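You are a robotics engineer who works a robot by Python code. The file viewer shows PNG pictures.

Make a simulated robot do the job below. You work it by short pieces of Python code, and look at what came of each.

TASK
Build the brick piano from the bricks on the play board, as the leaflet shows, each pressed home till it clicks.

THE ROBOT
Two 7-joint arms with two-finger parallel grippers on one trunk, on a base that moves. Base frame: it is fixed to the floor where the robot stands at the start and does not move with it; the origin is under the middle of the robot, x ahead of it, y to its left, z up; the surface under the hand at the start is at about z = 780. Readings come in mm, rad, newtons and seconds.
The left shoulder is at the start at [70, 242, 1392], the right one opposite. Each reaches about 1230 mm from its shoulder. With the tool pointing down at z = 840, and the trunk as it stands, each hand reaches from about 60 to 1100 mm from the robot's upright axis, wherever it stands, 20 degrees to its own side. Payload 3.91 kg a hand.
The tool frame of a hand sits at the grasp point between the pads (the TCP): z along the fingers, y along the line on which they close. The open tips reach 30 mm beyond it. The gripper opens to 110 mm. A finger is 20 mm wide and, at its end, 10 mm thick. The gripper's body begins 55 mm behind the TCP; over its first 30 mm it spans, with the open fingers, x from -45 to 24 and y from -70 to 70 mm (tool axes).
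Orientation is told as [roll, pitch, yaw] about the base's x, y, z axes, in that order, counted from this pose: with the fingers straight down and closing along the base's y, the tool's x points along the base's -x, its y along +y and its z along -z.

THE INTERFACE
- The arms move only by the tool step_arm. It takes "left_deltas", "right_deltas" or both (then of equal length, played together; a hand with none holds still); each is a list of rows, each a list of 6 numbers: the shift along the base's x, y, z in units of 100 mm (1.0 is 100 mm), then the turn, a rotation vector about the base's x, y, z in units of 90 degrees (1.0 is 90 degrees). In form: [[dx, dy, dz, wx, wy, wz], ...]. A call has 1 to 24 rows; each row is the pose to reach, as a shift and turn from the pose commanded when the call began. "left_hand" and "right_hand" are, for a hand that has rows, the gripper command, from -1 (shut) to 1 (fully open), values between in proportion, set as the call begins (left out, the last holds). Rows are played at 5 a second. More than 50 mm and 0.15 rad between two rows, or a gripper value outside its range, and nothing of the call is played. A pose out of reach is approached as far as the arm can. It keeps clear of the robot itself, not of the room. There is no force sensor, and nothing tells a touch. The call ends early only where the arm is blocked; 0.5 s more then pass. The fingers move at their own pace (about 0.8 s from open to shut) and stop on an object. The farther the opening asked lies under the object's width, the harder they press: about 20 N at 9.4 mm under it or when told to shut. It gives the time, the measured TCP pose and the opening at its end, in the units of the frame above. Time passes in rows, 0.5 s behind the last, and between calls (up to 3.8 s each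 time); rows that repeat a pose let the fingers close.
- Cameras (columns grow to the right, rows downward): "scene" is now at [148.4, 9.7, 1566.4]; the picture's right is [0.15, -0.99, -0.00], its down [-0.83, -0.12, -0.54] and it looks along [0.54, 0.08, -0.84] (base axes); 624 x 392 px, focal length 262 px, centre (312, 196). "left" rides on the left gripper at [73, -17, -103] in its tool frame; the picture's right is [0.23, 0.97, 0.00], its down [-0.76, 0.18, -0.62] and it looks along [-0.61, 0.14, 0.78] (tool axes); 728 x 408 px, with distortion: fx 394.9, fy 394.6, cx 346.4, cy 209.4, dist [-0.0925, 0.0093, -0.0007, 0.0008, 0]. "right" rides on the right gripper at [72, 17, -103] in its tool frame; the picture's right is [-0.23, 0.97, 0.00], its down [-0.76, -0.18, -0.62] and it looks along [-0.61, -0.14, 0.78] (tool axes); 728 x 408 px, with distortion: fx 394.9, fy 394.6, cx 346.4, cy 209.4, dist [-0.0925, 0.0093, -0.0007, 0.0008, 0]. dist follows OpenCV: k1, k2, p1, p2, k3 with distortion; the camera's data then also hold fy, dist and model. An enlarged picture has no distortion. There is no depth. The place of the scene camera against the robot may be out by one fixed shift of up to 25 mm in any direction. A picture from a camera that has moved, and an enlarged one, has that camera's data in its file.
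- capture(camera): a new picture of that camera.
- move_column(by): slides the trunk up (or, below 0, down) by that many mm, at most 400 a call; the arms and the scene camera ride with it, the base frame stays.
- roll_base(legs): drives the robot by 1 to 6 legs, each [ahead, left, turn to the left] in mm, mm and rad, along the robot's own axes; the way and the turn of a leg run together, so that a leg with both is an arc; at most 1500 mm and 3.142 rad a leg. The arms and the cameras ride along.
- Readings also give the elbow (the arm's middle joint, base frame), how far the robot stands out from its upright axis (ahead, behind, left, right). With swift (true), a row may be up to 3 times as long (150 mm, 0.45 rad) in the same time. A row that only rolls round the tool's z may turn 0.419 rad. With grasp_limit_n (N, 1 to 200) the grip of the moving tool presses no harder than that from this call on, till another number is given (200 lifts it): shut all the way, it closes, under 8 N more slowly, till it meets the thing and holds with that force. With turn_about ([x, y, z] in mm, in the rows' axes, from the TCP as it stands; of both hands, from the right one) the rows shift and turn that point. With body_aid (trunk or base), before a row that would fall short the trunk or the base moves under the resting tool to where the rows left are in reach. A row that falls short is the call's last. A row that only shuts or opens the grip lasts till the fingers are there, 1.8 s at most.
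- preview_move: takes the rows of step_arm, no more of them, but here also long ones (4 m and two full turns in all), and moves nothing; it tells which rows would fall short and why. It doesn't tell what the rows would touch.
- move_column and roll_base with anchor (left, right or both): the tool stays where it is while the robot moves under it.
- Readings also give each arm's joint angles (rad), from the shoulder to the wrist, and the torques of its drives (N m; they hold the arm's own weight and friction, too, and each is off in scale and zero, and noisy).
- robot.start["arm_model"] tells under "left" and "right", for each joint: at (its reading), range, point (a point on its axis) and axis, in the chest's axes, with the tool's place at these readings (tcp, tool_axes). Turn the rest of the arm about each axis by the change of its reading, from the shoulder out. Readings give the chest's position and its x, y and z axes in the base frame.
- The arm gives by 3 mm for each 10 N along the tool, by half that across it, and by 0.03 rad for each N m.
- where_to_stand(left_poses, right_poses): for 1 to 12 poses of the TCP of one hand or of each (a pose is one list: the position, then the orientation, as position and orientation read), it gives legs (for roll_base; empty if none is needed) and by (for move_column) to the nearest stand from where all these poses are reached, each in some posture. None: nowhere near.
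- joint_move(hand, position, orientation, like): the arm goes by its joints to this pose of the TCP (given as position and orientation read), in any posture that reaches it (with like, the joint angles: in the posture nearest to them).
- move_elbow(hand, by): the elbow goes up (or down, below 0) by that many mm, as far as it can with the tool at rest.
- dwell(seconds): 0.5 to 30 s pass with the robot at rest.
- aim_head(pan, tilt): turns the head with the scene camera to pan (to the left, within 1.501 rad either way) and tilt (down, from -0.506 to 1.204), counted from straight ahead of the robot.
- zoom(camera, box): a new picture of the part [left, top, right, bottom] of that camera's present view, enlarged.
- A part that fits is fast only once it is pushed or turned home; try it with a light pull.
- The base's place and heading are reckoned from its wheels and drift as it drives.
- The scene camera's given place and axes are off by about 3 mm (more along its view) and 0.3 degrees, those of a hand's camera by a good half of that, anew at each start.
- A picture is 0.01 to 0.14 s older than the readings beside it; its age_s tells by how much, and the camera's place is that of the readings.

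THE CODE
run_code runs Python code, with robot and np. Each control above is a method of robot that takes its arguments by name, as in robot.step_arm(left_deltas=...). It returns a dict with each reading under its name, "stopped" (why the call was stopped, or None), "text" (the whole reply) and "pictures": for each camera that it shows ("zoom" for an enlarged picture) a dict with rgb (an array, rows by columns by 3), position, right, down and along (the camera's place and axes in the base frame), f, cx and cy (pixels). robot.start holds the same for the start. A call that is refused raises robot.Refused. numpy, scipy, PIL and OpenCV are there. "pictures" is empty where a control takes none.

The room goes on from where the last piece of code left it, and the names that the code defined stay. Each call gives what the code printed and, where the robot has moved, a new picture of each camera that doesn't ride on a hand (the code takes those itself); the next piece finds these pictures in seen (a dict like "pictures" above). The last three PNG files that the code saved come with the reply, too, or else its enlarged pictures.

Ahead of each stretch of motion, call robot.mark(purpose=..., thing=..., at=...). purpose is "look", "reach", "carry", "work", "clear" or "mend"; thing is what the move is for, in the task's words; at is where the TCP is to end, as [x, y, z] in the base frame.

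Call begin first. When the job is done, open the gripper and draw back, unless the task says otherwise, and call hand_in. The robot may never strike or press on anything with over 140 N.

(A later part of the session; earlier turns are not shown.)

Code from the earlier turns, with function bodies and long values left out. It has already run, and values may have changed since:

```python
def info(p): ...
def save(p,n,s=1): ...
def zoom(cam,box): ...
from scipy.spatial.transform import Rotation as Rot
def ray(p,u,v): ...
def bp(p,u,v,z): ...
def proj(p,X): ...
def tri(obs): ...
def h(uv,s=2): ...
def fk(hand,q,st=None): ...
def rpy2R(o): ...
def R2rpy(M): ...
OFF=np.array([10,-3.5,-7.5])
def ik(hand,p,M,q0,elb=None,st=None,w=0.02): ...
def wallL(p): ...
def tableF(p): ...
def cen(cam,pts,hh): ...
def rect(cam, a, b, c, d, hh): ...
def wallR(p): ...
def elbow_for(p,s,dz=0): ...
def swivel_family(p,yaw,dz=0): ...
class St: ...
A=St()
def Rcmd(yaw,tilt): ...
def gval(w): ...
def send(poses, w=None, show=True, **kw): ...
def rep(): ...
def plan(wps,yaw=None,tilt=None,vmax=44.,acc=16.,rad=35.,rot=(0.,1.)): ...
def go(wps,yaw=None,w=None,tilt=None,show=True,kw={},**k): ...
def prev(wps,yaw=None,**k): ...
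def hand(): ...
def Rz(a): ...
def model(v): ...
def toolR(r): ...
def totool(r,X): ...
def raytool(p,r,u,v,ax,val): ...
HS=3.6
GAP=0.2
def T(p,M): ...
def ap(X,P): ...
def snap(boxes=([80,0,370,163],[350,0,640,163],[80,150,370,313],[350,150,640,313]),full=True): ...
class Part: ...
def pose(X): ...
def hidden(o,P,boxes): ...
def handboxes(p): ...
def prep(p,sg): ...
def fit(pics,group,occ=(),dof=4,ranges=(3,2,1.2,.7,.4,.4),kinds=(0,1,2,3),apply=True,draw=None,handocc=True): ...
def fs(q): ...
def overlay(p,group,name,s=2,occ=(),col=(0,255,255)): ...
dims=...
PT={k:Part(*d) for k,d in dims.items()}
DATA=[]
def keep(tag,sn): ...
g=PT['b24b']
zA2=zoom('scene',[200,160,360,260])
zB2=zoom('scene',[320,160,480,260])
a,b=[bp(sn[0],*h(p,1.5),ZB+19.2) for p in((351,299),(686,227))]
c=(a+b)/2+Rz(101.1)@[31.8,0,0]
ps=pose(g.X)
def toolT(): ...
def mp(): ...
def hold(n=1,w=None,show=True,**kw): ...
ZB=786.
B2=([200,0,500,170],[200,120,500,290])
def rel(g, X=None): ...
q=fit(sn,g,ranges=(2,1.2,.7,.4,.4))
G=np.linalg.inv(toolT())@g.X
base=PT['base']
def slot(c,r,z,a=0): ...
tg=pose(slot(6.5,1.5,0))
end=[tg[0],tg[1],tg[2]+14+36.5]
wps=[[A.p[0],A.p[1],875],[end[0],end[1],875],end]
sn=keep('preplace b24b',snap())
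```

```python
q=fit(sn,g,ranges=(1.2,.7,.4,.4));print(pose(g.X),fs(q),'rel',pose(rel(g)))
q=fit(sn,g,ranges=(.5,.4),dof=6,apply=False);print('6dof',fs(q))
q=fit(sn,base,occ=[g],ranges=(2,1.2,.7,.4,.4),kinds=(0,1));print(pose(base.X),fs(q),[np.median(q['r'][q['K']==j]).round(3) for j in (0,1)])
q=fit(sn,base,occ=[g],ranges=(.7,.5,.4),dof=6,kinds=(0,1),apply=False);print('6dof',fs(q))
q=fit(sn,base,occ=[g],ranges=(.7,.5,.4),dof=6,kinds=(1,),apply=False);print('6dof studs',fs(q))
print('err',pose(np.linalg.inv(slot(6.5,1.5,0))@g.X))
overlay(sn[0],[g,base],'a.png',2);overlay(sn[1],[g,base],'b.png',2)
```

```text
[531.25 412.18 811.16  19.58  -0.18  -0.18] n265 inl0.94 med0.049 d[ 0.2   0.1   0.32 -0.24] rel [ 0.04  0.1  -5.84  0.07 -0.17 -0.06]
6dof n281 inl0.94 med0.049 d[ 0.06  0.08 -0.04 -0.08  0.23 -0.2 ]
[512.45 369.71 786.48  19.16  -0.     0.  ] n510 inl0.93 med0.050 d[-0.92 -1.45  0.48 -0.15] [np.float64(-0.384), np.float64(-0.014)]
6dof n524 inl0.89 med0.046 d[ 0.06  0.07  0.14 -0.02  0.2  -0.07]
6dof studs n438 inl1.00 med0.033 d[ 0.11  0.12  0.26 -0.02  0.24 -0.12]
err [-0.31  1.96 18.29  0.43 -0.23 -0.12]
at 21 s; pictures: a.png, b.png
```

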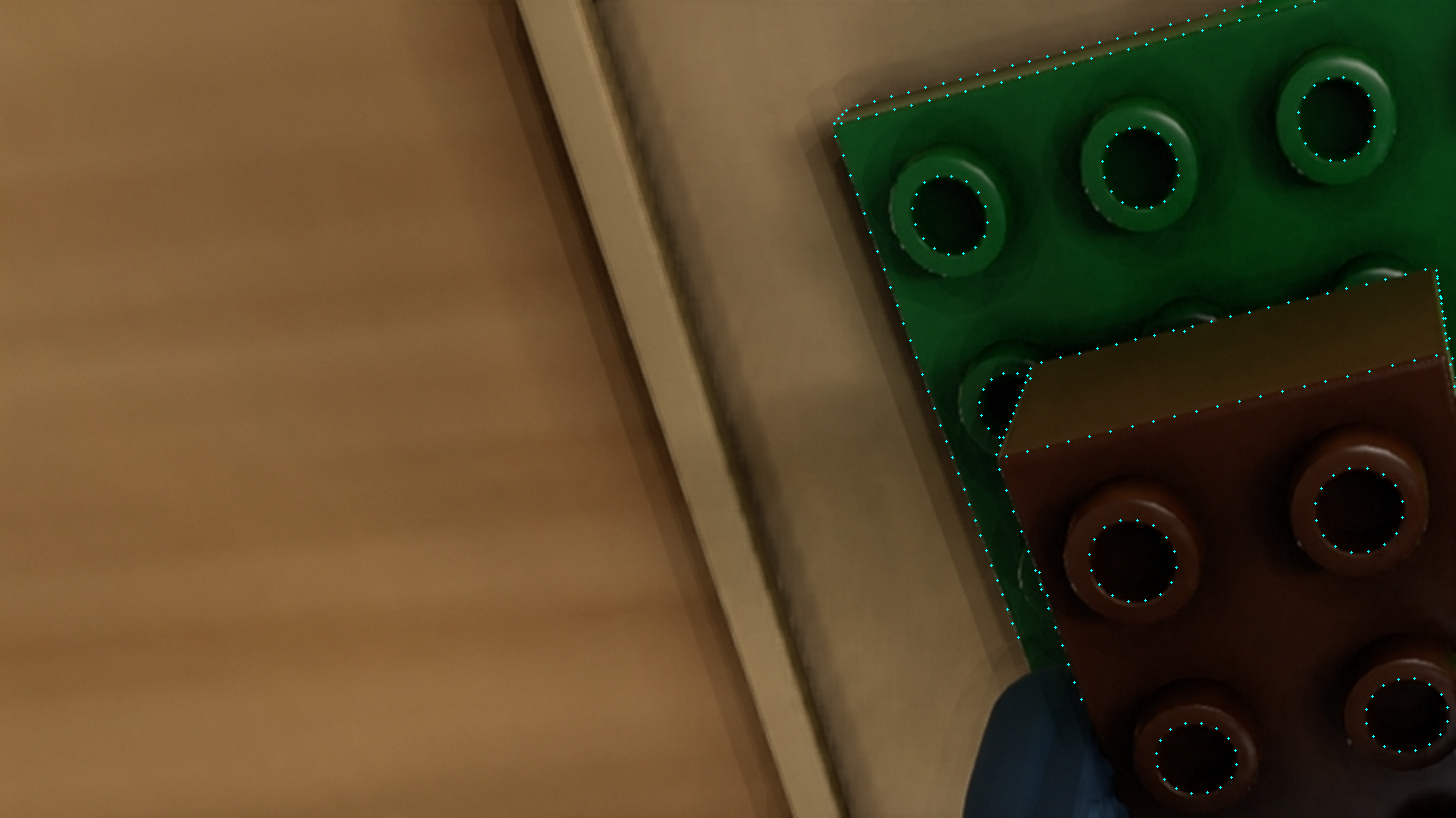

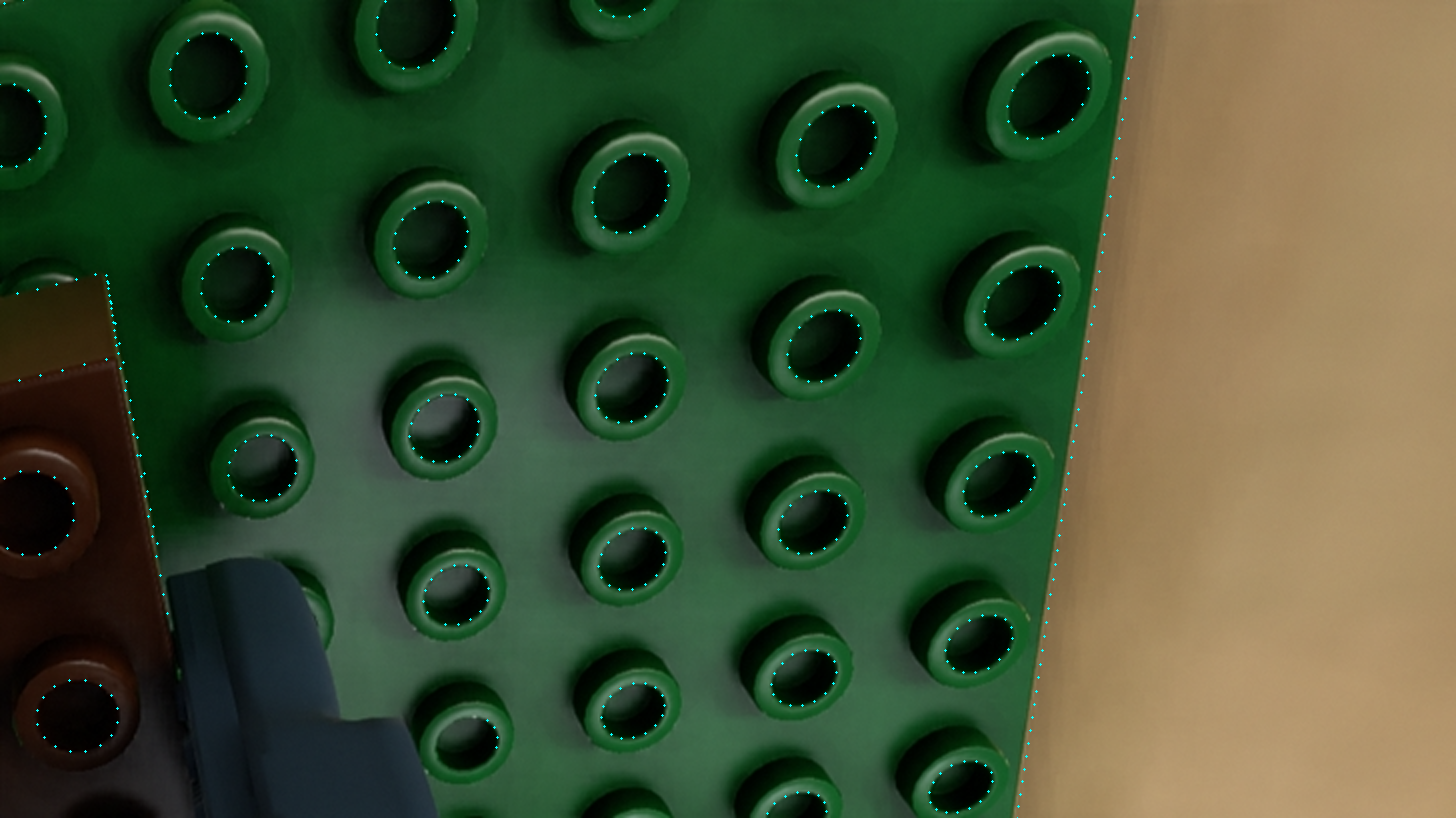

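```python
def trial(hs,gap):
    global HS,GAP
    HS,GAP=hs,gap;out=[]
    for k,s_,occ in(('base',sn,[g]),('b24b',sn,[]),('w24a',DATA[0][1],[])):
        p=Part(*dims[k]);p.X=PT[k].X.copy()
        if k=='w24a': p.X[2,3]=783.9
        q=fit(s_,p,occ=occ,ranges=(.8,.5,.4),dof=6,kinds=(0,1,2) if k!='base' else (0,1))
        out.append([np.mean(np.minimum(np.abs(q['r'][q['K']==0]),.3)),np.median(q['r'][q['K']==0])])
    return np.array(out)
for hs in(3.2,3.6,4.,4.4):
    for gp in(.1,.2,.3,.4): print(hs,gp,np.round(trial(hs,gp).T.ravel()*1000))
HS,GAP=3.6,.2
```

```text
3.2 0.1 [ 251.  206.  104. -501. -235.   -6.]
3.2 0.2 [ 247.  218.  109. -500. -130.   -5.]
3.2 0.3 [ 250.  222.  113. -489.  -87.  -11.]
3.2 0.4 [ 256.  187.  107. -361.  -40.  -10.]
3.6 0.1 [ 233.  174.  128. -482. -130.    9.]
3.6 0.2 [ 222.  152.  129. -377.  -15.   15.]
3.6 0.3 [ 209.  150.  214. -242.   17.  289.]
3.6 0.4 [149. 159. 194. -96.  51. 331.]
4.0 0.1 [ 201.  104.   80. -232.  -14.   15.]
4.0 0.2 [112. 102.  83. -83.  16.  27.]
4.0 0.3 [ 73. 117. 110. -53.  55.  71.]
4.0 0.4 [ 60. 143. 111.  -7. 115.  63.]
4.4 0.1 [ 87. 107.  56. -65. -27.  -1.]
4.4 0.2 [ 52. 111.  57. -21.  11.   3.]
4.4 0.3 [ 43. 122.  59.  17.  42.  13.]
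4.4 0.4 [ 76. 146.  63.  68. 107.  21.]
at 21 s; pictures: none, as the robot has not moved
```

```python
HS,GAP=4.4,.2
old={k:p.X.copy() for k,p in PT.items()}
PT={k:Part(*d) for k,d in dims.items()}
for k in PT: PT[k].X=old[k]
base=PT['base'];g=PT['b24b'];PLACED=[]
def wrap(a,per): return (a+per/2)%per-per/2
def measure(g,S,tag='',boxes=None,kinds=(0,1,2,3),r0=(1.2,.7,.4,.4),rb=(2,1.2,.7,.4,.4),per=180,held=True,dof=4):
    # S: slot arguments. Fits the held part and the model, returns the part's error in the slot's axes
    global G,sn
    sn=keep(tag,snap() if boxes is None else snap(boxes))
    if held: g.X=toolT()@G
    q=fit(sn,g,occ=[PT[k] for k in PLACED],ranges=r0,kinds=kinds,dof=dof)
    if held: G=np.linalg.inv(toolT())@g.X
    q2=fit(sn,[base]+[PT[k] for k in PLACED],occ=[g],ranges=rb,kinds=(0,1),dof=4)
    e=pose(np.linalg.inv(slot(*S))@g.X);e[3]=wrap(e[3],per)
    print(' part',fs(q),'rel',pose(rel(g)));print(' base',fs(q2),pose(base.X)[:4]);print(' ERR',e)
    return e
def aim(e,S,off=(0,0),z=0.):
    # commanded pose that takes the part from error e to offset off, height z
    M=slot(*S)[:3,:3];d=M@np.array([off[0]-e[0],off[1]-e[1],z-e[2]])
    arm=g.X[:3,3]-mp();d=d-(Rz(-e[3])@arm-arm)
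    return A.p+d,A.yaw-e[3]
S=(6.5,1.5,0)
e=measure(g,S,'pre')
p,y=aim(e,S,z=6.5)
go([p],y,acc=7)
e=measure(g,S,'low')
```

```text
part n287 inl0.94 med0.061 d[ 0.04  0.07 -0.65 -0.24] rel [-0.13  0.12 -6.81  0.07 -0.17 -0.06]
 base n548 inl0.98 med0.042 d[-0.01  0.02 -0.76  0.01] [512.44 369.72 785.71  19.17]
 ERR [-0.47  1.95 18.08  0.41 -0.23 -0.12]
t21.5 cmd [534.08 410.24 831.32] -161.11 meas-cmd [-1.08  1.16  1.78] ori [  -0.06   -0.11 -161.12] w 30.8 elb [ 447.  -87. 1038.] q [ 0.82 -0.22 -1.47  1.3  -2.35  1.6   1.14]
 part n279 inl0.94 med0.067 d[ 0.01  0.01  0.09 -0.04] rel [-0.11  0.13 -6.72  0.03 -0.17 -0.06]
 base n552 inl0.97 med0.059 d[-0.33  0.34 -1.2  -0.09] [512.12 370.06 784.52  19.07]
 ERR [ 1.06  0.41  5.46 -0.16 -0.11  0.06]
at 22 s; pictures: scene, 074_zoom.png, 075_zoom.png, 076_zoom.png
```

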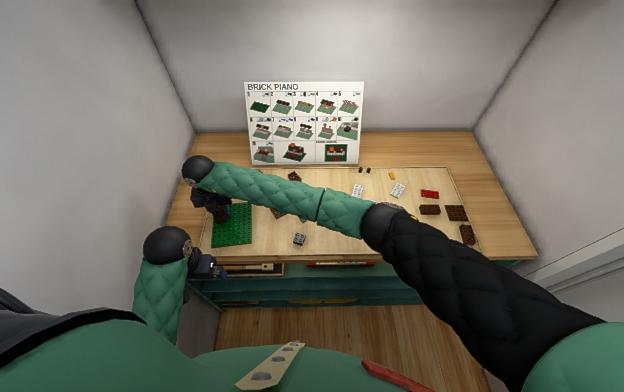

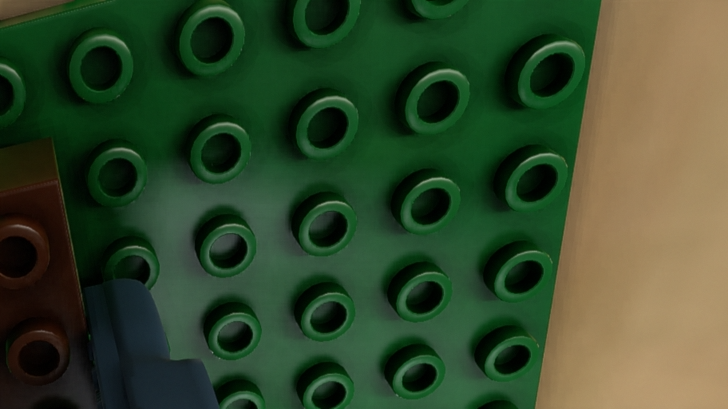

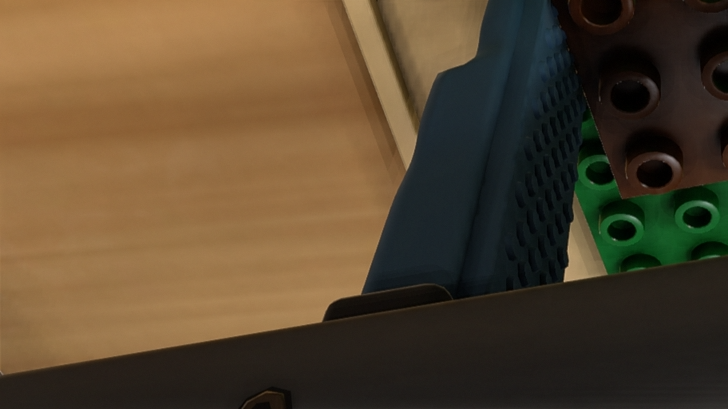

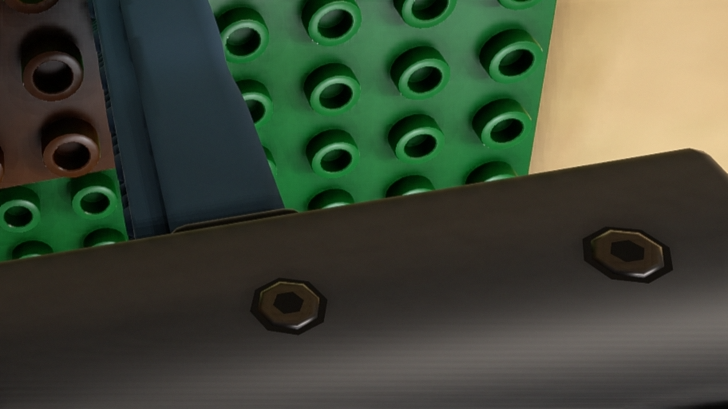

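```python
def view(name='a.png',extra=(),s=1.):
    overlay(sn[-1],[g]+list(extra),name,s,occ=[PT[k] for k in PLACED])
p,y=aim(e,S,z=e[2]);p2,_=aim(e,S,z=2.5)
send([(p,y,A.tilt),(p,y,A.tilt),(p2,y,A.tilt)])
e=measure(g,S,'on');view()
```

```text
t22.3 cmd [533.21 409.51 828.36] -160.95 meas-cmd [-0.21  1.69  4.24] ori [  -0.06   -0.11 -161.12] w 30.8 elb [ 447.  -87. 1038.] q [ 0.81 -0.22 -1.47  1.29 -2.35  1.6   1.13]
 part n285 inl0.92 med0.069 d[-0.    0.   -0.02 -0.01] rel [-0.12  0.14 -6.74  0.02 -0.17 -0.06]
 base n542 inl0.96 med0.062 d[ 0.82  0.71  1.18 -0.1 ] [512.94 370.77 785.7   18.97]
 ERR [-0.08 -0.12  3.77 -0.07 -0.11  0.06]
at 22 s; pictures: scene, a.png
```

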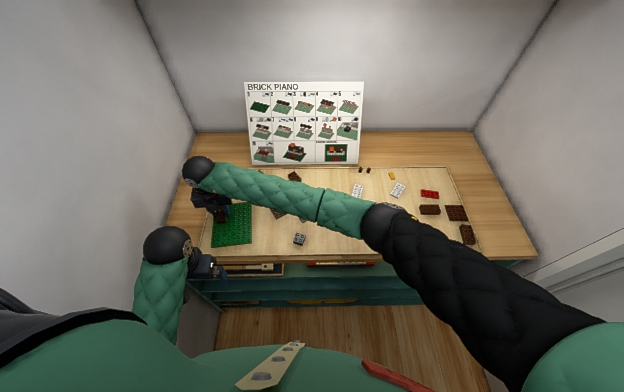

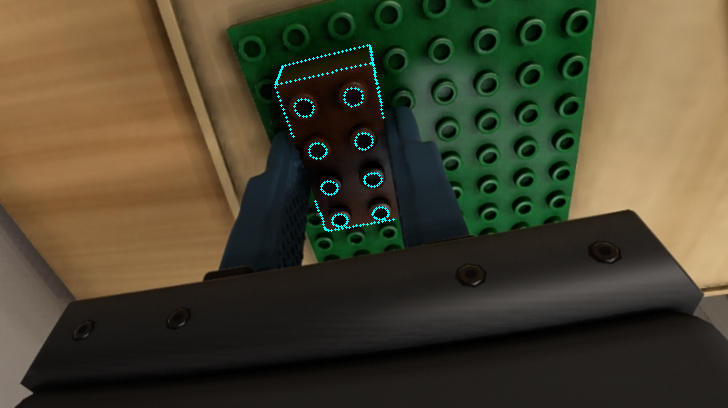

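```python
robot.mark(purpose='work',thing='brown 2x4 brick',at=list(mp()-[0,0,3.8]))
go([A.p-[0,0,8]],acc=4,vmax=4)
e=measure(g,S,'press1',r0=(2,1.2,.7,.4,.4));view()
for l in A.log[-4:]: print(l[6])
```

```text
t23.1 cmd [533.21 409.51 820.36] -160.95 meas-cmd [-1.31  0.99 12.14] ori [  -0.11    0.   -161.06] w 30.8 elb [ 449.  -86. 1040.] q [ 0.81 -0.23 -1.48  1.29 -2.36  1.59  1.13]
 part n286 inl0.92 med0.065 d[ 0.01 -0.   -0.02  0.02] rel [-0.11  0.13 -6.76  0.04 -0.17 -0.06]
 base n538 inl0.95 med0.063 d[-0.98 -0.68  0.43  0.08] [511.96 370.09 786.13  19.05]
 ERR [-0.07 -0.11  3.21 -0.07 -0.06 -0.06]
[ 40.92 -16.12  11.51  14.41   0.    -0.28  -0.7 ]
[ 40.04 -15.52  11.58  14.19   0.15  -0.1   -0.46]
[ 38.01 -15.62   8.34  13.34  -0.26  -0.21  -0.52]
[ 28.67 -10.67   3.19   5.99   0.63  -0.53  -0.48]
at 23 s; pictures: scene, a.png
```

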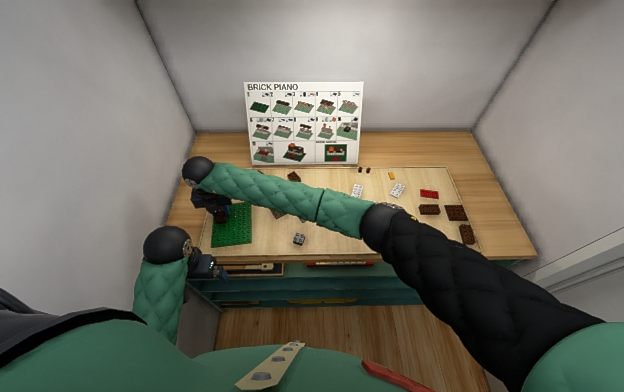

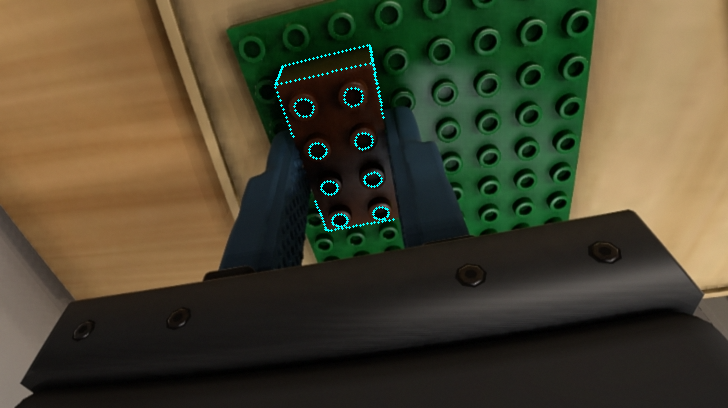

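```python
go([A.p-[0,0,5]],acc=4,vmax=4)
e=measure(g,S,'press2',r0=(2,1.2,.7,.4,.4));view()
for l in A.log[-2:]: print(l[6])
```

```text
t23.8 cmd [533.21 409.51 815.36] -160.95 meas-cmd [-0.31  2.39 13.44] ori [   0.     -0.11 -161.06] w 30.8 elb [ 450.  -83. 1036.] q [ 0.81 -0.23 -1.48  1.28 -2.36  1.59  1.13]
 part n279 inl0.91 med0.063 d[-0.03  0.   -0.09 -0.  ] rel [-0.14  0.14 -6.84  0.04 -0.17 -0.06]
 base n512 inl0.97 med0.061 d[ 0.95  1.3  -0.98 -0.02] [512.91 371.4  785.15  19.02]
 ERR [-0.11 -0.09  0.41 -0.05 -0.17  0.06]
[ 28.67 -10.67   3.19   5.99   0.63  -0.53  -0.48]
[ 23.68 -11.57   3.41   4.84   0.99  -0.87  -0.58]
at 24 s; pictures: scene, a.png
```

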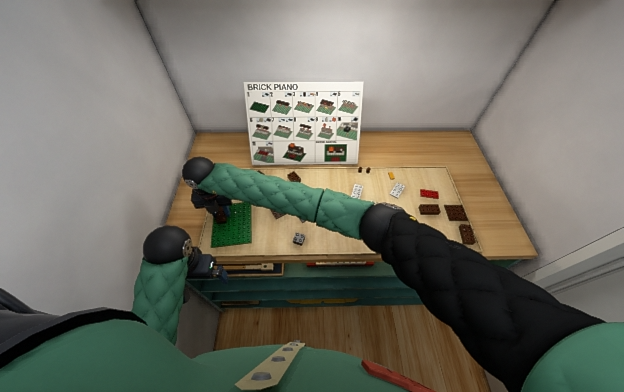

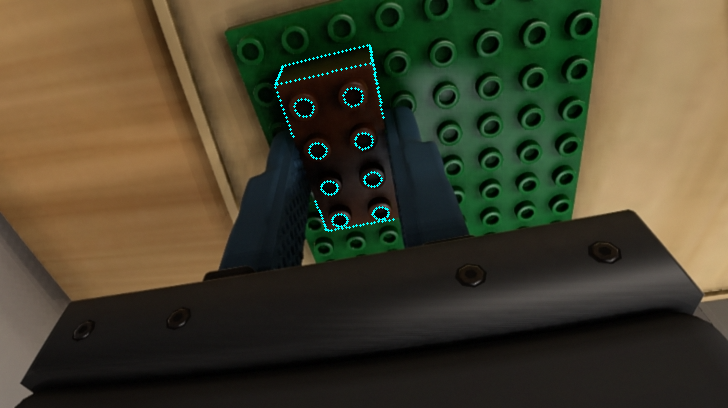

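```python
go([A.p-[0,0,3]],acc=4,vmax=4)
e=measure(g,S,'press3',r0=(2,1.2,.7,.4,.4))
for l in A.log[-2:]: print(l[6])
zz=zoom('right',[265,35,385,105]);save(zz,'a.png',1.5)
```

```text
t24.3 cmd [533.21 409.51 812.36] -160.95 meas-cmd [-0.21  2.39 16.24] ori [   0.23    0.   -160.94] w 30.8 elb [ 451.  -82. 1036.] q [ 0.81 -0.23 -1.48  1.28 -2.35  1.59  1.13]
 part n278 inl0.92 med0.070 d[ 0.05  0.    0.07 -0.  ] rel [-0.08  0.12 -6.77  0.03 -0.17 -0.06]
 base n506 inl0.98 med0.047 d[ 0.28 -0.16  0.23  0.04] [513.2  371.24 785.38  19.06]
 ERR [-0.09 -0.06  0.04  0.03 -0.4  -0.06]
[ 23.68 -11.57   3.41   4.84   0.99  -0.87  -0.58]
[ 22.26 -11.01  -0.39   2.24   0.72  -1.14  -0.53]
at 24 s; pictures: scene, a.png
```

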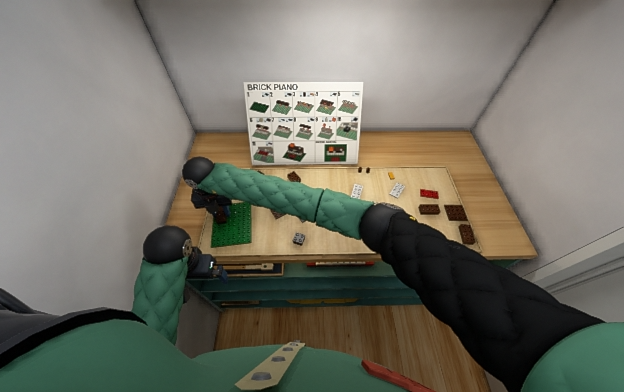

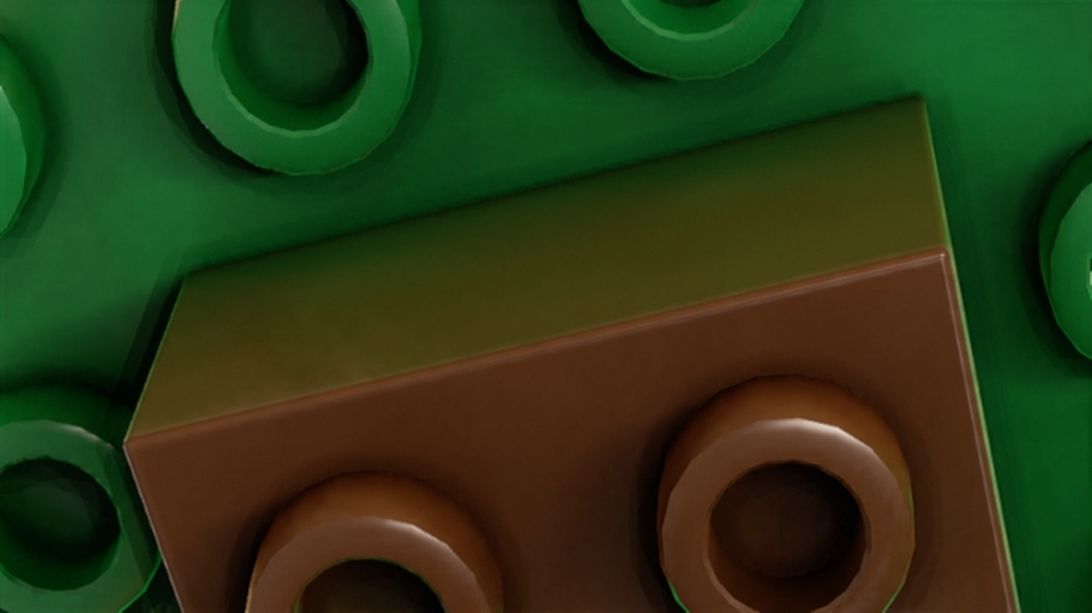

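```python
def jac(q):
    p,Rm,_=fk('right',q);J=np.zeros((6,7))
    for i in range(7):
        d=q.copy();d[i]+=1e-5;p2,R2,_=fk('right',d)
        J[:3,i]=(p2-p)/1e-2;J[3:,i]=Rot.from_matrix(R2@Rm.T).as_rotvec()/1e-5
    return p,Rm,J
def track(q,wps):
    q=np.array(q,float);p0,Rm,_=fk('right',q);y0=np.degrees(R2rpy(Rm)[2]);out=[]
    for P,y in wps:
        P=np.array(P,float)-OFF;y0=y+wrap(y0-y,360) if abs(y0-y)>270 else y0
        for t in np.linspace(0,1,30):
            for it in range(2):
                p,Rm,J=jac(q);er=np.r_[(p0+(P-p0)*t-p)/1000,Rot.from_matrix(rpy2R([0,0,np.radians(y0+(y-y0)*t)])@Rm.T).as_rotvec()]
                q=q+np.linalg.pinv(J)@er
        p0,y0=P,y;el=fk('right',q)[2][3];print(P+OFF,y,q,el.round(),'wall',wallR(el).round())
    return q
q=track([1.281,0.85,-1.449,2.042,-1.785,1.569,-1.962],[([744,48,866],-79),([735,111,823],-80),([533,412,847],-161)])
print('actual 517 -397 1123 | 521 -336 1103 | 452 -85 1044')
q=track(A.last['right_joint angles'],[([533,410,880],-161),([600,0,880],-167),([625,-398,860],-174),([625,-398,823],-174)])
```

```text
[744.  48. 866.] -79 [ 1.02  0.35 -1.44  1.55 -2.08  1.49 -0.58] [ 516. -395. 1124.] wall 324.0
[735. 111. 823.] -80 [ 0.99  0.24 -1.47  1.44 -2.13  1.45 -0.54] [ 518. -334. 1100.] wall 384.0
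[533. 412. 847.] -161 [ 0.72 -0.25 -1.35  1.31 -2.49  1.7   1.07] [ 416.  -73. 1010.] wall 659.0
actual 517 -397 1123 | 521 -336 1103 | 452 -85 1044
[533. 410. 880.] -161 [ 0.85 -0.23 -1.44  1.36 -2.33  1.67  1.17] [ 461.  -83. 1052.] wall 641.0
[600.   0. 880.] -167 [ 0.81  0.5  -1.32  1.93 -2.23  1.65  1.08] [ 433. -471. 1060.] wall 264.0
[ 625. -398.  860.] -174 [ 0.71  1.12 -1.19  1.92 -2.05  1.32  0.69] [ 256. -713. 1199.] wall 57.0
[ 625. -398.  823.] -174 [ 0.69  1.09 -1.21  1.87 -2.08  1.27  0.68] [ 258. -706. 1183.] wall 64.0
at 24 s; pictures: none, as the robot has not moved
```

```python
def clearR(el):
    # distance of the elbow's centre from the right wall and from the door frame's corner
    fr=np.array([[552,-640],[600,-612]]);d=min(np.linalg.norm(el[:2]-fr,axis=1))
    if el[0]>552: d=min(d,(el[1]-(-615+0.19*(el[0]-596)))*.98)
    return round(float(min(wallR(el),d)))
def jplan(P,yaw,sw,q0=None,show=True):
    q0=np.array(A.last['right_joint angles']) if q0 is None else q0
    qs=q0.copy();qs[6]-=np.radians(yaw-A.yaw)
    q,er=ik('right',np.array(P,float),rpy2R([0,0,np.radians(yaw)]),qs,elbow_for(P,sw))
    if show:
        print(q,er)
        for t in np.linspace(0,1,9):
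            p,Rm,pts=fk('right',q0+(q-q0)*t);print('  ',(p+OFF).round(),Rm[:,2],'elb',pts[3].round(),clearR(pts[3]))
    return q
q0=np.array([0.85,-0.23,-1.44,1.36,-2.33,1.67,1.17])
jplan([625,-398,866],-174,50,q0)
for k in('b24c','red','p44b','w24b','y12'):
    P=[*PT[k].X[:2,3],850];q=track(q0,[(P,-160)]);print(k,clearR(fk('right',q)[2][3]))
q=track(q0,[([550,-165,850],-160)]);print(clearR(fk('right',q)[2][3]))
```

```text
[ 0.13  0.72 -0.29  1.93 -2.4   1.78  0.35] 4.5939131227307126e-05
   [537. 411. 884.] [ 0.01  0.01 -1.  ] elb [ 463.  -83. 1053.] 547
   [573. 343. 869.] [-0.08  0.07 -0.99] elb [ 445. -146. 1012.] 491
   [607. 261. 850.] [-0.14  0.12 -0.98] elb [ 418. -212.  977.] 440
   [635. 164. 831.] [-0.16  0.17 -0.97] elb [ 384. -278.  951.] 398
   [653.  57. 815.] [-0.15  0.19 -0.97] elb [ 342. -345.  934.] 362
   [661. -58. 807.] [-0.13  0.19 -0.97] elb [ 297. -411.  929.] 343
   [ 657. -176.  811.] [-0.09  0.15 -0.98] elb [ 250. -474.  936.] 294
   [ 644. -292.  830.] [-0.05  0.09 -0.99] elb [ 204. -534.  955.] 243
   [ 625. -398.  866.] [-0.  0. -1.] elb [ 161. -590.  986.] 196
[ 699.29 -283.07  850.  ] -160 [ 0.83  0.88 -1.26  1.79 -2.08  1.4   0.53] [ 352. -636. 1149.] wall 116.0
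b24c 116
[ 773.09 -289.66  850.  ] -160 [ 0.88  0.8  -1.23  1.61 -2.05  1.41  0.42] [ 388. -604. 1144.] wall 141.0
red 141
[ 708.72 -375.27  850.  ] -160 [ 0.82  0.98 -1.24  1.74 -2.02  1.34  0.39] [ 320. -672. 1177.] wall 86.0
p44b 86
[ 766.47 -174.46  850.  ] -160 [ 0.89  0.65 -1.26  1.62 -2.1   1.47  0.56] [ 428. -542. 1117.] wall 195.0
w24b 158
[ 832.43 -150.49  850.  ] -160 [ 0.94  0.54 -1.25  1.44 -2.09  1.47  0.48] [ 466. -491. 1117.] wall 239.0
y12 172
[ 550. -165.  850.] -160 [ 0.76  0.83 -1.36  2.09 -2.23  1.48  0.88] [ 345. -618. 1114.] wall 136.0
136
at 24 s; pictures: none, as the robot has not moved
```

```python
OFFC=np.array([-1.,1.3,2.5])   # reading minus command, in free air
def seat(k,S):
    PT[k].X=slot(*S)
    if k not in PLACED: PLACED.append(k)
def leave(wps,yaw,w,**k):
    ps=[(A.p.copy(),A.yaw,A.tilt.copy())]+plan(wps,yaw,**k);return send(ps,w)
robot.mark(purpose='clear',thing='brown 2x4 brick',at=list(mp()))
go([[A.p[0],A.p[1],mp()[2]-OFFC[2]]],acc=10,vmax=12)
seat('b24b',S)
robot.mark(purpose='reach',thing='second brown 2x4 brick',at=[625,-398,824])
leave([[A.p[0],A.p[1],880],[600,-130,880]],-168,52)
r=robot.move_elbow(hand='right',by=-130);A.last=r;rep()
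q=track(r['right_joint angles'],[([625,-398,866],-174),([625,-398,824],-174)])
zz=zoom('scene',[200,180,290,255]);save(zz,'a.png',1.5)
```

```text
t25.5 cmd [533.21 409.51 826.1 ] -160.95 meas-cmd [-1.01  0.39  3.9 ] ori [   0.11    0.06 -160.94] w 30.8 elb [ 450.  -88. 1038.] q [ 0.81 -0.22 -1.48  1.29 -2.35  1.59  1.14]
t30.3 cmd [ 600. -130.  880.] -168.0 meas-cmd [-3.1  0.5  0.3] ori [  -0.29   -0.17 -168.05] w 51.7 elb [ 379. -581. 1098.] q [ 0.79  0.74 -1.28  2.   -2.19  1.56  0.98]
t31.8 cmd [ 600. -130.  880.] -168.0 meas-cmd [-2.4  2.1 -0.4] ori [  -0.34   -0.17 -168.11] w 51.7 elb [ 280. -508.  966.] q [ 0.41  0.55 -0.79  2.   -2.44  1.84  0.72]
[ 625. -398.  866.] -174 [ 0.26  0.91 -0.54  1.93 -2.24  1.62  0.51] [ 189. -657. 1064.] wall 124.0
[ 625. -398.  824.] -174 [ 0.24  0.89 -0.56  1.88 -2.28  1.56  0.48] [ 184. -648. 1051.] wall 134.0
at 32 s; pictures: scene, a.png
```

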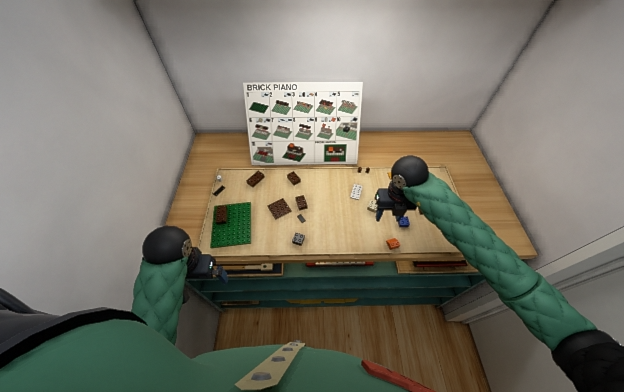

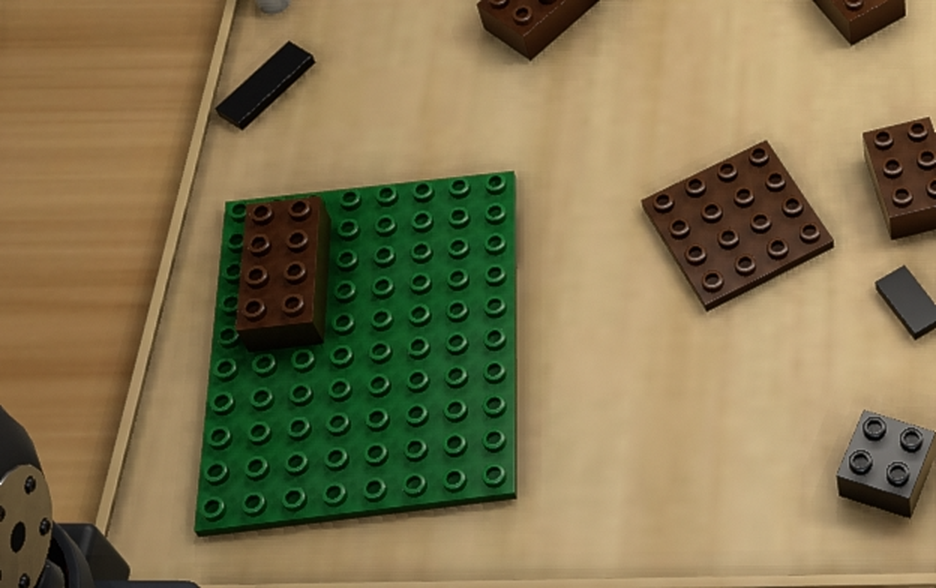

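```python
g=PT['b24d'];ps=pose(g.X)
go([[ps[0],ps[1],ZB+30+36]],ps[3]-180)
sn=keep('pre b24d',snap())
q=fit(sn,g,ranges=(4,3,2,1.2,.7,.4,.4));print(pose(g.X),fs(q))
for k in('p44b','b24c','blue'):
    try:
        q=fit(sn,PT[k],occ=[g],ranges=(4,3,2,1.2,.7,.4,.4),apply=False);print(k,fs(q))
    except Exception as ex: print(k,'no')
overlay(sn[-1],[g,PT['p44b']],'a.png',1.5);print(A.last['stands out'])
```

```text
t33.9 cmd [ 624.61 -398.02  852.  ] -173.69 meas-cmd [-2.51  1.22  1.3 ] ori [  -0.23   -0.17 -173.72] w 51.7 elb [ 205. -674. 1099.] q [ 0.35  0.97 -0.71  1.9  -2.19  1.51  0.55]
[ 624.75 -393.73  786.67    5.59   -0.      0.  ] n410 inl0.87 med0.051 d[ 0.15  4.29  0.67 -0.72]
p44b n13 inl0.69 med0.117 d[-2.58  1.28  0.82 -4.49]
b24c no
blue no
[724.0, 270.0, 426.0, 779.0]
at 34 s; pictures: scene, a.png
```

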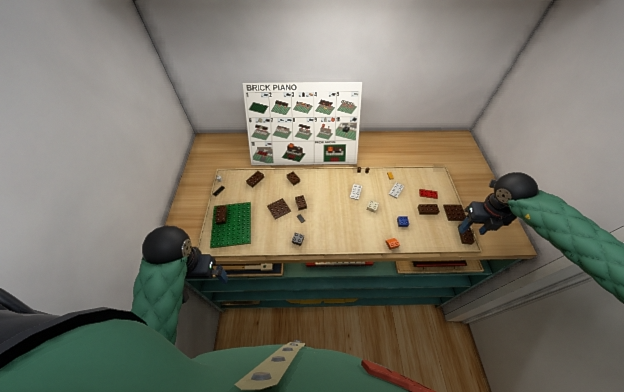

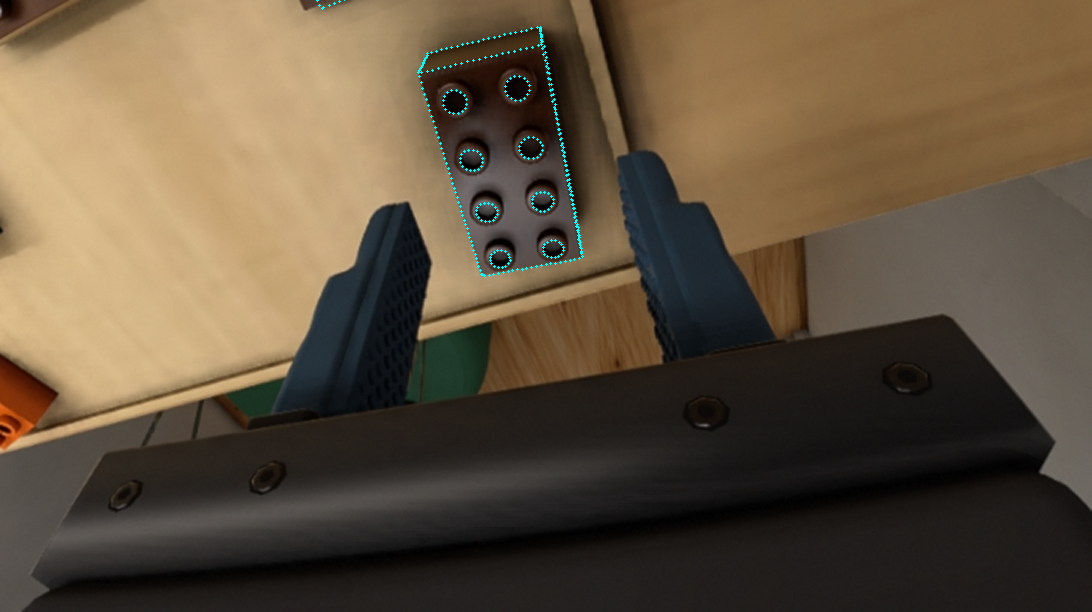

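```python
zz=zoom('right',[440,100,728,290]);save(zz,'a.png',1.5)
for uv in((806,240),(808,330),(795,240),(797,335)): print(bp(sn[-1],uv[0]/1.5,uv[1]/1.5,0),bp(sn[-1],uv[0]/1.5,uv[1]/1.5,80))
z2=zoom('scene',[430,230,624,392]);save(z2,'b.png',1.5)
print(A.last['right_joint torques'])
```

```text
[  49.73 -879.2     0.  ] [ 103.7  -839.66   80.  ]
[-183.95 -925.6     0.  ] [-110.45 -882.18   80.  ]
[  52.03 -857.44   -0.  ] [ 105.8  -819.72   80.  ]
[-195.65 -903.59    0.  ] [-121.17 -862.01   80.  ]
[27.29, 17.63, 11.25, 11.89, 0.22, -0.33, -0.64]
at 34 s; pictures: a.png, b.png
```

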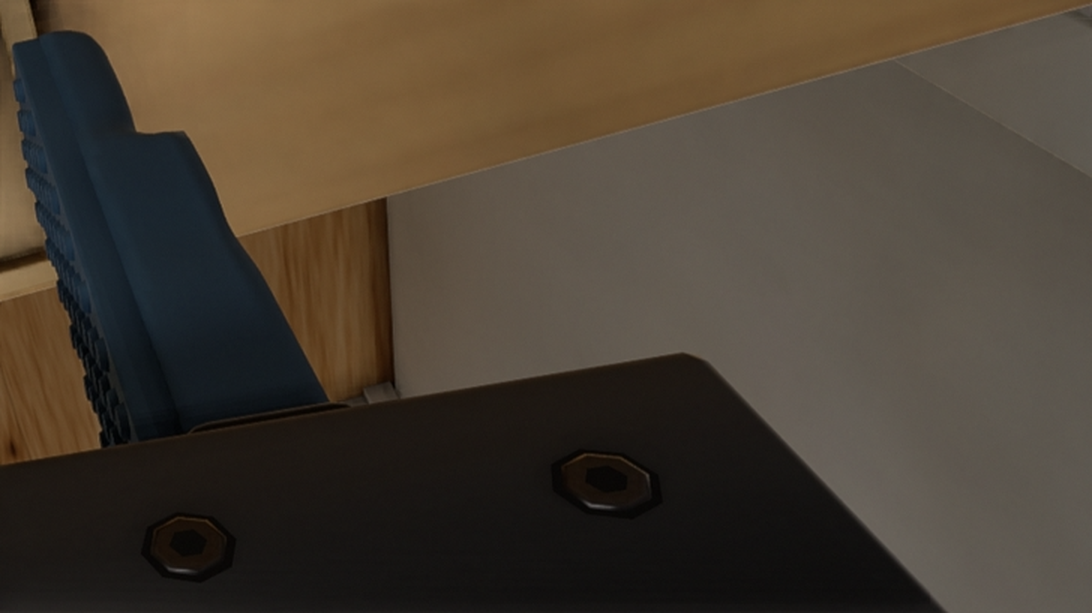

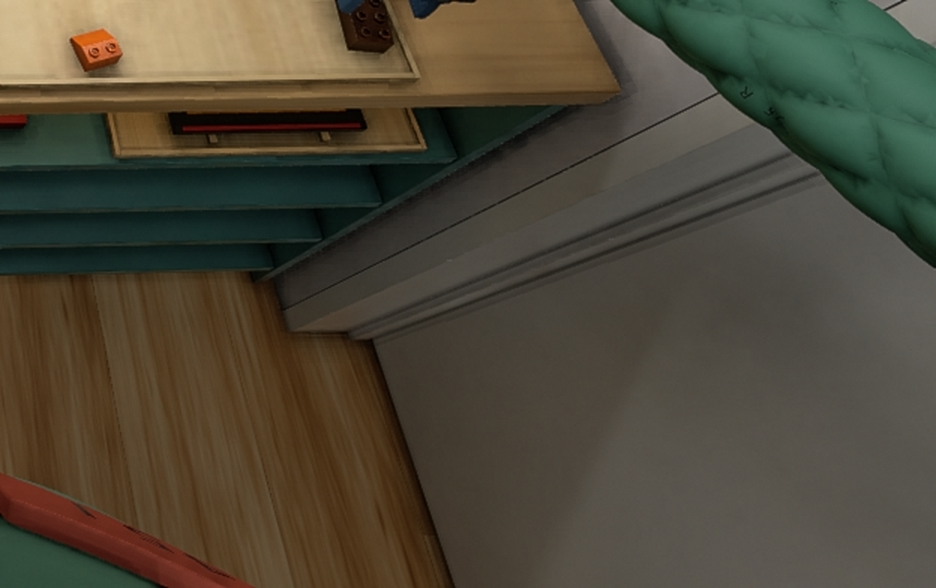

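```python
for uv in((272,280),(291,332),(350,336),(374,340),(453,585)): print(bp(z2,*h(uv,1.5),0))
print(bp(z2,*h((622,92),1.5),780))
```

```text
[ 622.29 -627.1     0.  ]
[ 551.25 -649.22    0.  ]
[ 563.07 -735.71    0.  ]
[ 564.45 -770.32    0.  ]
[ 275.3  -830.87    0.  ]
[ 604.92 -621.9   780.  ]
at 34 s; pictures: none, as the robot has not moved
```

```python
def wallR(p): return (p[...,1]-(-831+0.212*(p[...,0]-275)))*0.978
def clearR(el):
    d=np.linalg.norm(el[:2]-[551,-649]) if el[0]<551 else (el[1]-(-649+0.21*(el[0]-551)))*.98
    return round(float(min(wallR(el),d)))
zz=snap(([330,150,450,220],),False)[0];save(zz,'a.png',2)
```

```text
at 34 s; pictures: a.png
```

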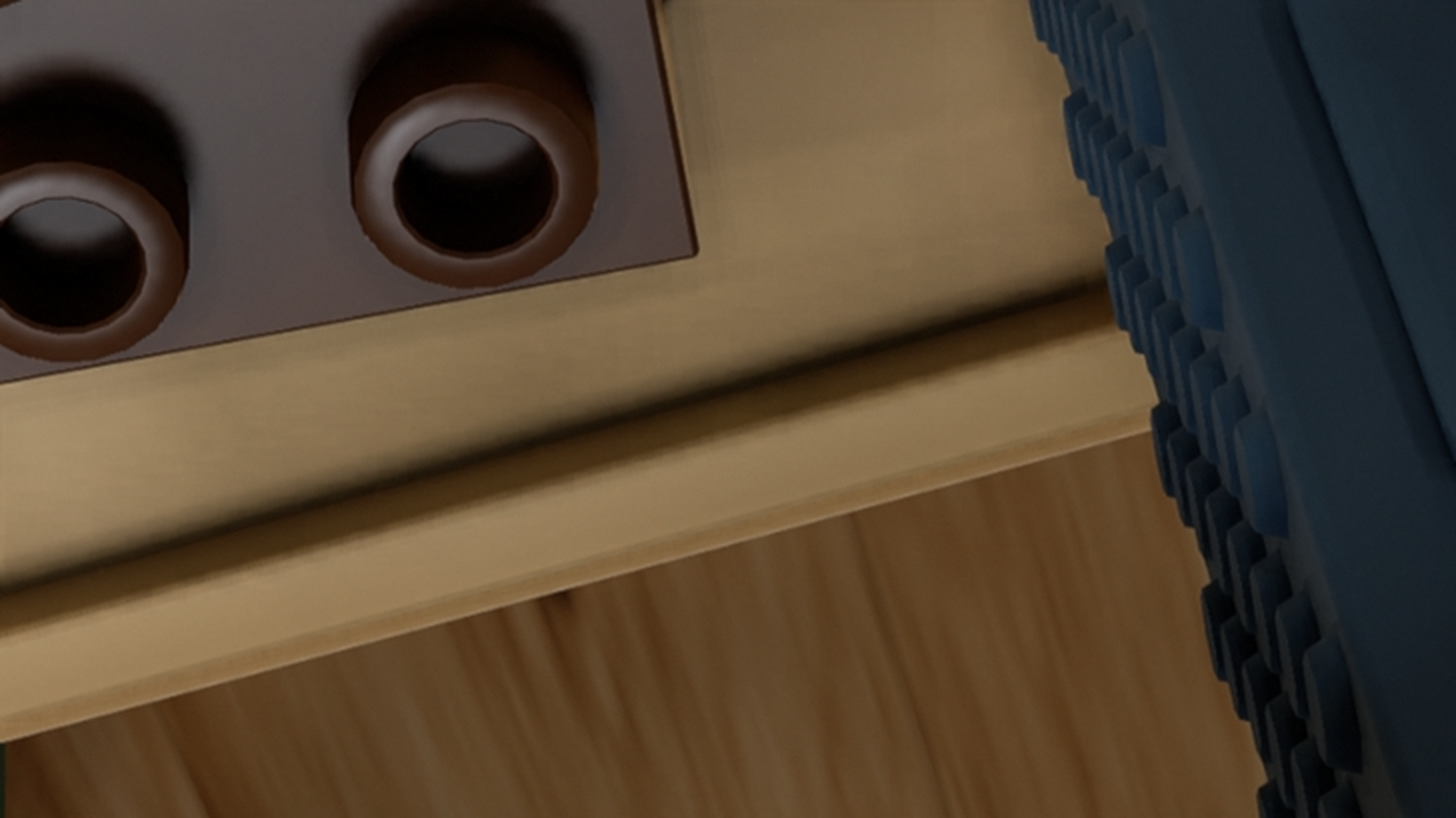

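```python
def descend(g,yaw,tip,off=(0,0),boxes=B2,kinds=(0,1,2,3)):
    # off: place of the fingertips' middle in the part's axes
    global sn
    P=ap(g.X,[off[0],off[1],0]);P[2]=g.X[2,3]+tip+30;P=P-mp()+A.p
    my=np.degrees(A.last['right_orientation'][2]);yaw=A.yaw+wrap(yaw-my,360)
    go([[P[0],P[1],(P[2]+A.p[2])/2+3],P],yaw,rot=(0,.6),acc=10,rad=10)
    sn=keep('at',snap(boxes));q=fit(sn,g,ranges=(2,1.2,.7,.4,.4),kinds=kinds);print(' at',pose(g.X)[:4],fs(q),'rel',pose(rel(g)))
    return q
def grip(g,boxes=B2,kinds=(0,1,2,3),**kw):
    global sn,G
    r0=rel(g);hold(1,w=0,**kw)
    r0[1,3]=0 if abs(r0[1,3])<4 else r0[1,3]
    a=pose(r0)[3]
    if g.kind!='round': r0[:3,:3]=Rz(a-wrap(a,90))
    else: r0[:3,:3]=Rz(a)
    g.X=toolT()@T([0,0,30],np.diag([1.,-1,-1]))@r0
    sn=keep('grip',snap(boxes));q=fit(sn,g,ranges=(1.5,1.,.7,.4,.4),kinds=kinds);print(' grip',pose(g.X)[:4],fs(q),'rel',pose(rel(g)))
    G=np.linalg.inv(toolT())@g.X;return q
q=descend(g,pose(g.X)[3]-180,8)
if q['n']>200 and np.abs(q['d'][:3]).max()<2.5: grip(g)
view()
```

```text
t35.0 cmd [ 627.26 -394.94  823.37] -174.38 meas-cmd [-2.16 -0.36  2.23] ori [  -0.29   -0.46 -174.18] w 51.7 elb [ 210. -670. 1090.] q [ 0.34  0.95 -0.72  1.85 -2.21  1.48  0.54]
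 at [ 623.73 -395.51  786.42    5.55] n366 inl0.91 med0.083 d[-1.02 -1.78 -0.26 -0.04] rel [-1.07 -0.27 -9.19 -0.27 -0.29 -0.46]
t36.0 cmd [ 627.26 -394.94  823.37] -174.38 meas-cmd [-3.26  0.54  1.53] ori [  -0.11    0.17 -174.24] w 30.5 elb [ 208. -666. 1088.] q [ 0.34  0.95 -0.72  1.86 -2.22  1.48  0.55]
 grip [ 623.14 -394.15  786.04    5.61] n259 inl0.92 med0.056 d[ 0.09  0.27  0.34 -0.16] rel [-0.95  0.26 -8.85 -0.16 -0.   -0.  ]
at 36 s; pictures: scene, a.png
```

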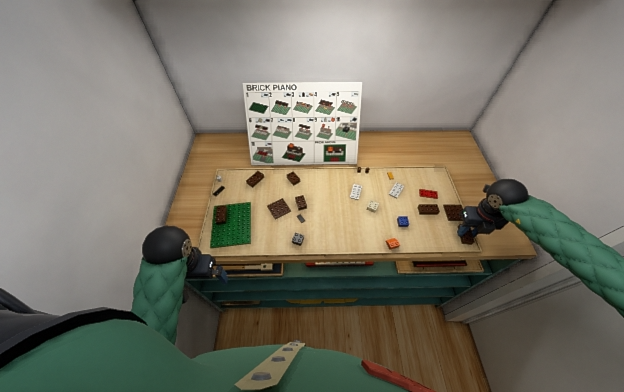

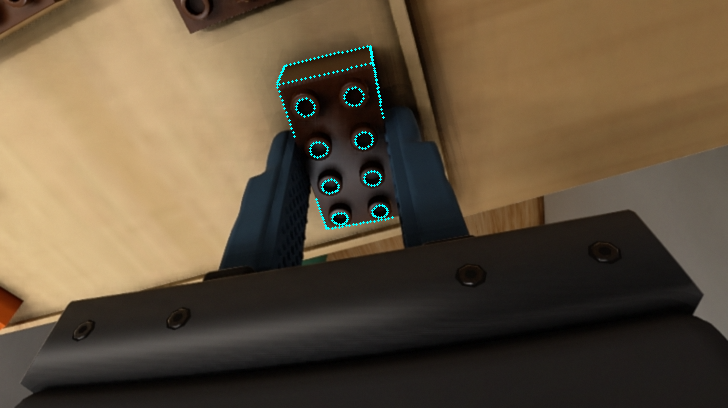

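```python
BASE0=T([512.6,370.5,785.5],Rz(19.07));SLOT={'b24b':(6.5,1.5,0)}
def resetbase():
    base.X=BASE0.copy()
    for k in PLACED: PT[k].X=slot(*SLOT[k])
def seat(k,S):
    SLOT[k]=S
    if k not in PLACED: PLACED.append(k)
    resetbase()
def measure(g,S,tag='',boxes=None,kinds=(0,1,2,3),r0=(1.2,.7,.4,.4),rb=(2.5,1.5,.8),per=180,held=True,dof=4,new=True):
    global G,sn
    if new: sn=keep(tag,snap() if boxes is None else snap(boxes))
    resetbase();grp=[base]+[PT[k] for k in PLACED if PT[k] is not g]
    if held: g.X=toolT()@G
    else: g.X=slot(*S)@T([0,0,1.],np.eye(3))
    q1=fit(sn,grp,occ=[g],ranges=rb,kinds=(0,1),dof=4);b4=pose(base.X)
    q2=fit(sn,grp,occ=[g],ranges=(.7,.4,.4),kinds=(0,1),dof=6)
    if not held: g.X=slot(*S)@T([0,0,1.],np.eye(3))
    q=fit(sn,g,occ=grp[1:],ranges=r0,kinds=kinds,dof=dof)
    if held: G=np.linalg.inv(toolT())@g.X
    e=pose(np.linalg.inv(slot(*S))@g.X);e[3]=wrap(e[3],per)
    print(' part',fs(q),'rel',pose(rel(g)));print(' base',fs(q2),b4[:4]);print(' ERR',e)
    return e
def carry(g,S,off,z,yawn,zc=None,via=(),rot=(.08,.9),per=180,name=''):
    # brings the held part to height z over its slot; the hand's yaw ends nearest to yawn
    resetbase();Xs=slot(*S);g.X=toolT()@G
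    da=pose(Xs)[3]-pose(g.X)[3];yaw=A.yaw+da;yaw=yawn+wrap(yaw-yawn,per) if per else yawn
    arm=Rz(yaw-A.yaw)@(g.X[:3,3]-mp());end=ap(Xs,[off[0],off[1],z])-arm-OFFC
    zc=max(A.p[2]+48,end[2]+30) if zc is None else zc
    wps=[[A.p[0],A.p[1],zc]]+[[v[0],v[1],zc] for v in via]+[[end[0],end[1],zc],end]
    robot.mark(purpose='carry',thing=name,at=[float(x) for x in Xs[:3,3]-arm])
    prev(wps,yaw,rot=rot,rad=28);go(wps,yaw,rot=rot,rad=28)
S=(2.5,1.5,0)
carry(g,S,(-5,0),9,-161,name='second brown 2x4 brick')
e=measure(g,S,'pre');view(extra=[base])
```

```text
23 rows every row is in reach
t41.8 cmd [469.07 387.31 837.26] -160.91 meas-cmd [-1.07 -1.81  2.14] ori [  -0.06    0.   -161.06] w 30.5 elb [ 444. -118. 1018.] q [ 0.78 -0.16 -1.51  1.47 -2.38  1.65  1.25]
 part n273 inl0.95 med0.052 d[ 0.02 -0.02 -0.1   0.02] rel [-0.93  0.23 -8.95 -0.14 -0.   -0.  ]
 base n562 inl0.97 med0.052 d[ 0.08  0.    0.3  -0.08  0.35  0.05] [511.44 369.14 785.72  19.06]
 ERR [-4.75 -2.03  7.89 -0.18 -0.29  0.07]
at 42 s; pictures: scene, a.png
```

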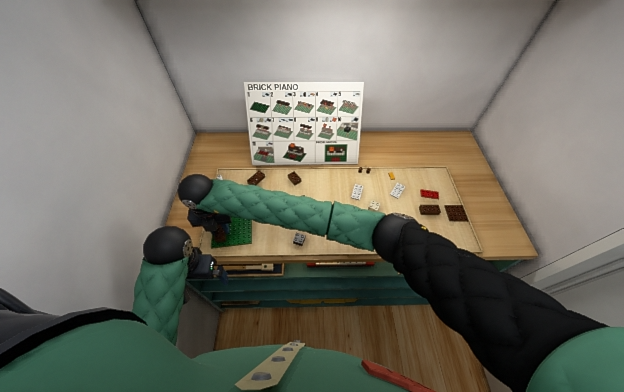

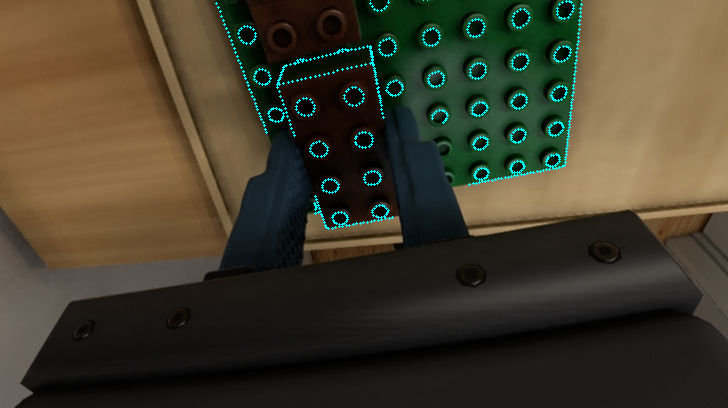

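```python
def align(e,S,off=(0,0),z=5.8):
    p,y=aim(e,S,off,z);go([p],y,acc=5,vmax=8)
align(e,S,(-.2,0),6)
e=measure(g,S,'low');view()
```

```text
t42.6 cmd [472.71 390.72 835.38] -160.74 meas-cmd [-0.31  0.58  3.32] ori [   0.17   -0.11 -160.54] w 30.5 elb [ 441. -110. 1018.] q [ 0.78 -0.18 -1.52  1.45 -2.37  1.65  1.23]
 part n241 inl0.94 med0.059 d[-0.01 -0.01 -0.   -0.02] rel [-0.95  0.23 -8.95 -0.16 -0.   -0.  ]
 base n567 inl0.98 med0.039 d[ 0.05  0.02  0.17 -0.04  0.17  0.  ] [512.45 370.06 786.63  18.94]
 ERR [-0.07  1.2   6.48  0.39 -0.34  0.17]
at 43 s; pictures: scene, a.png
```

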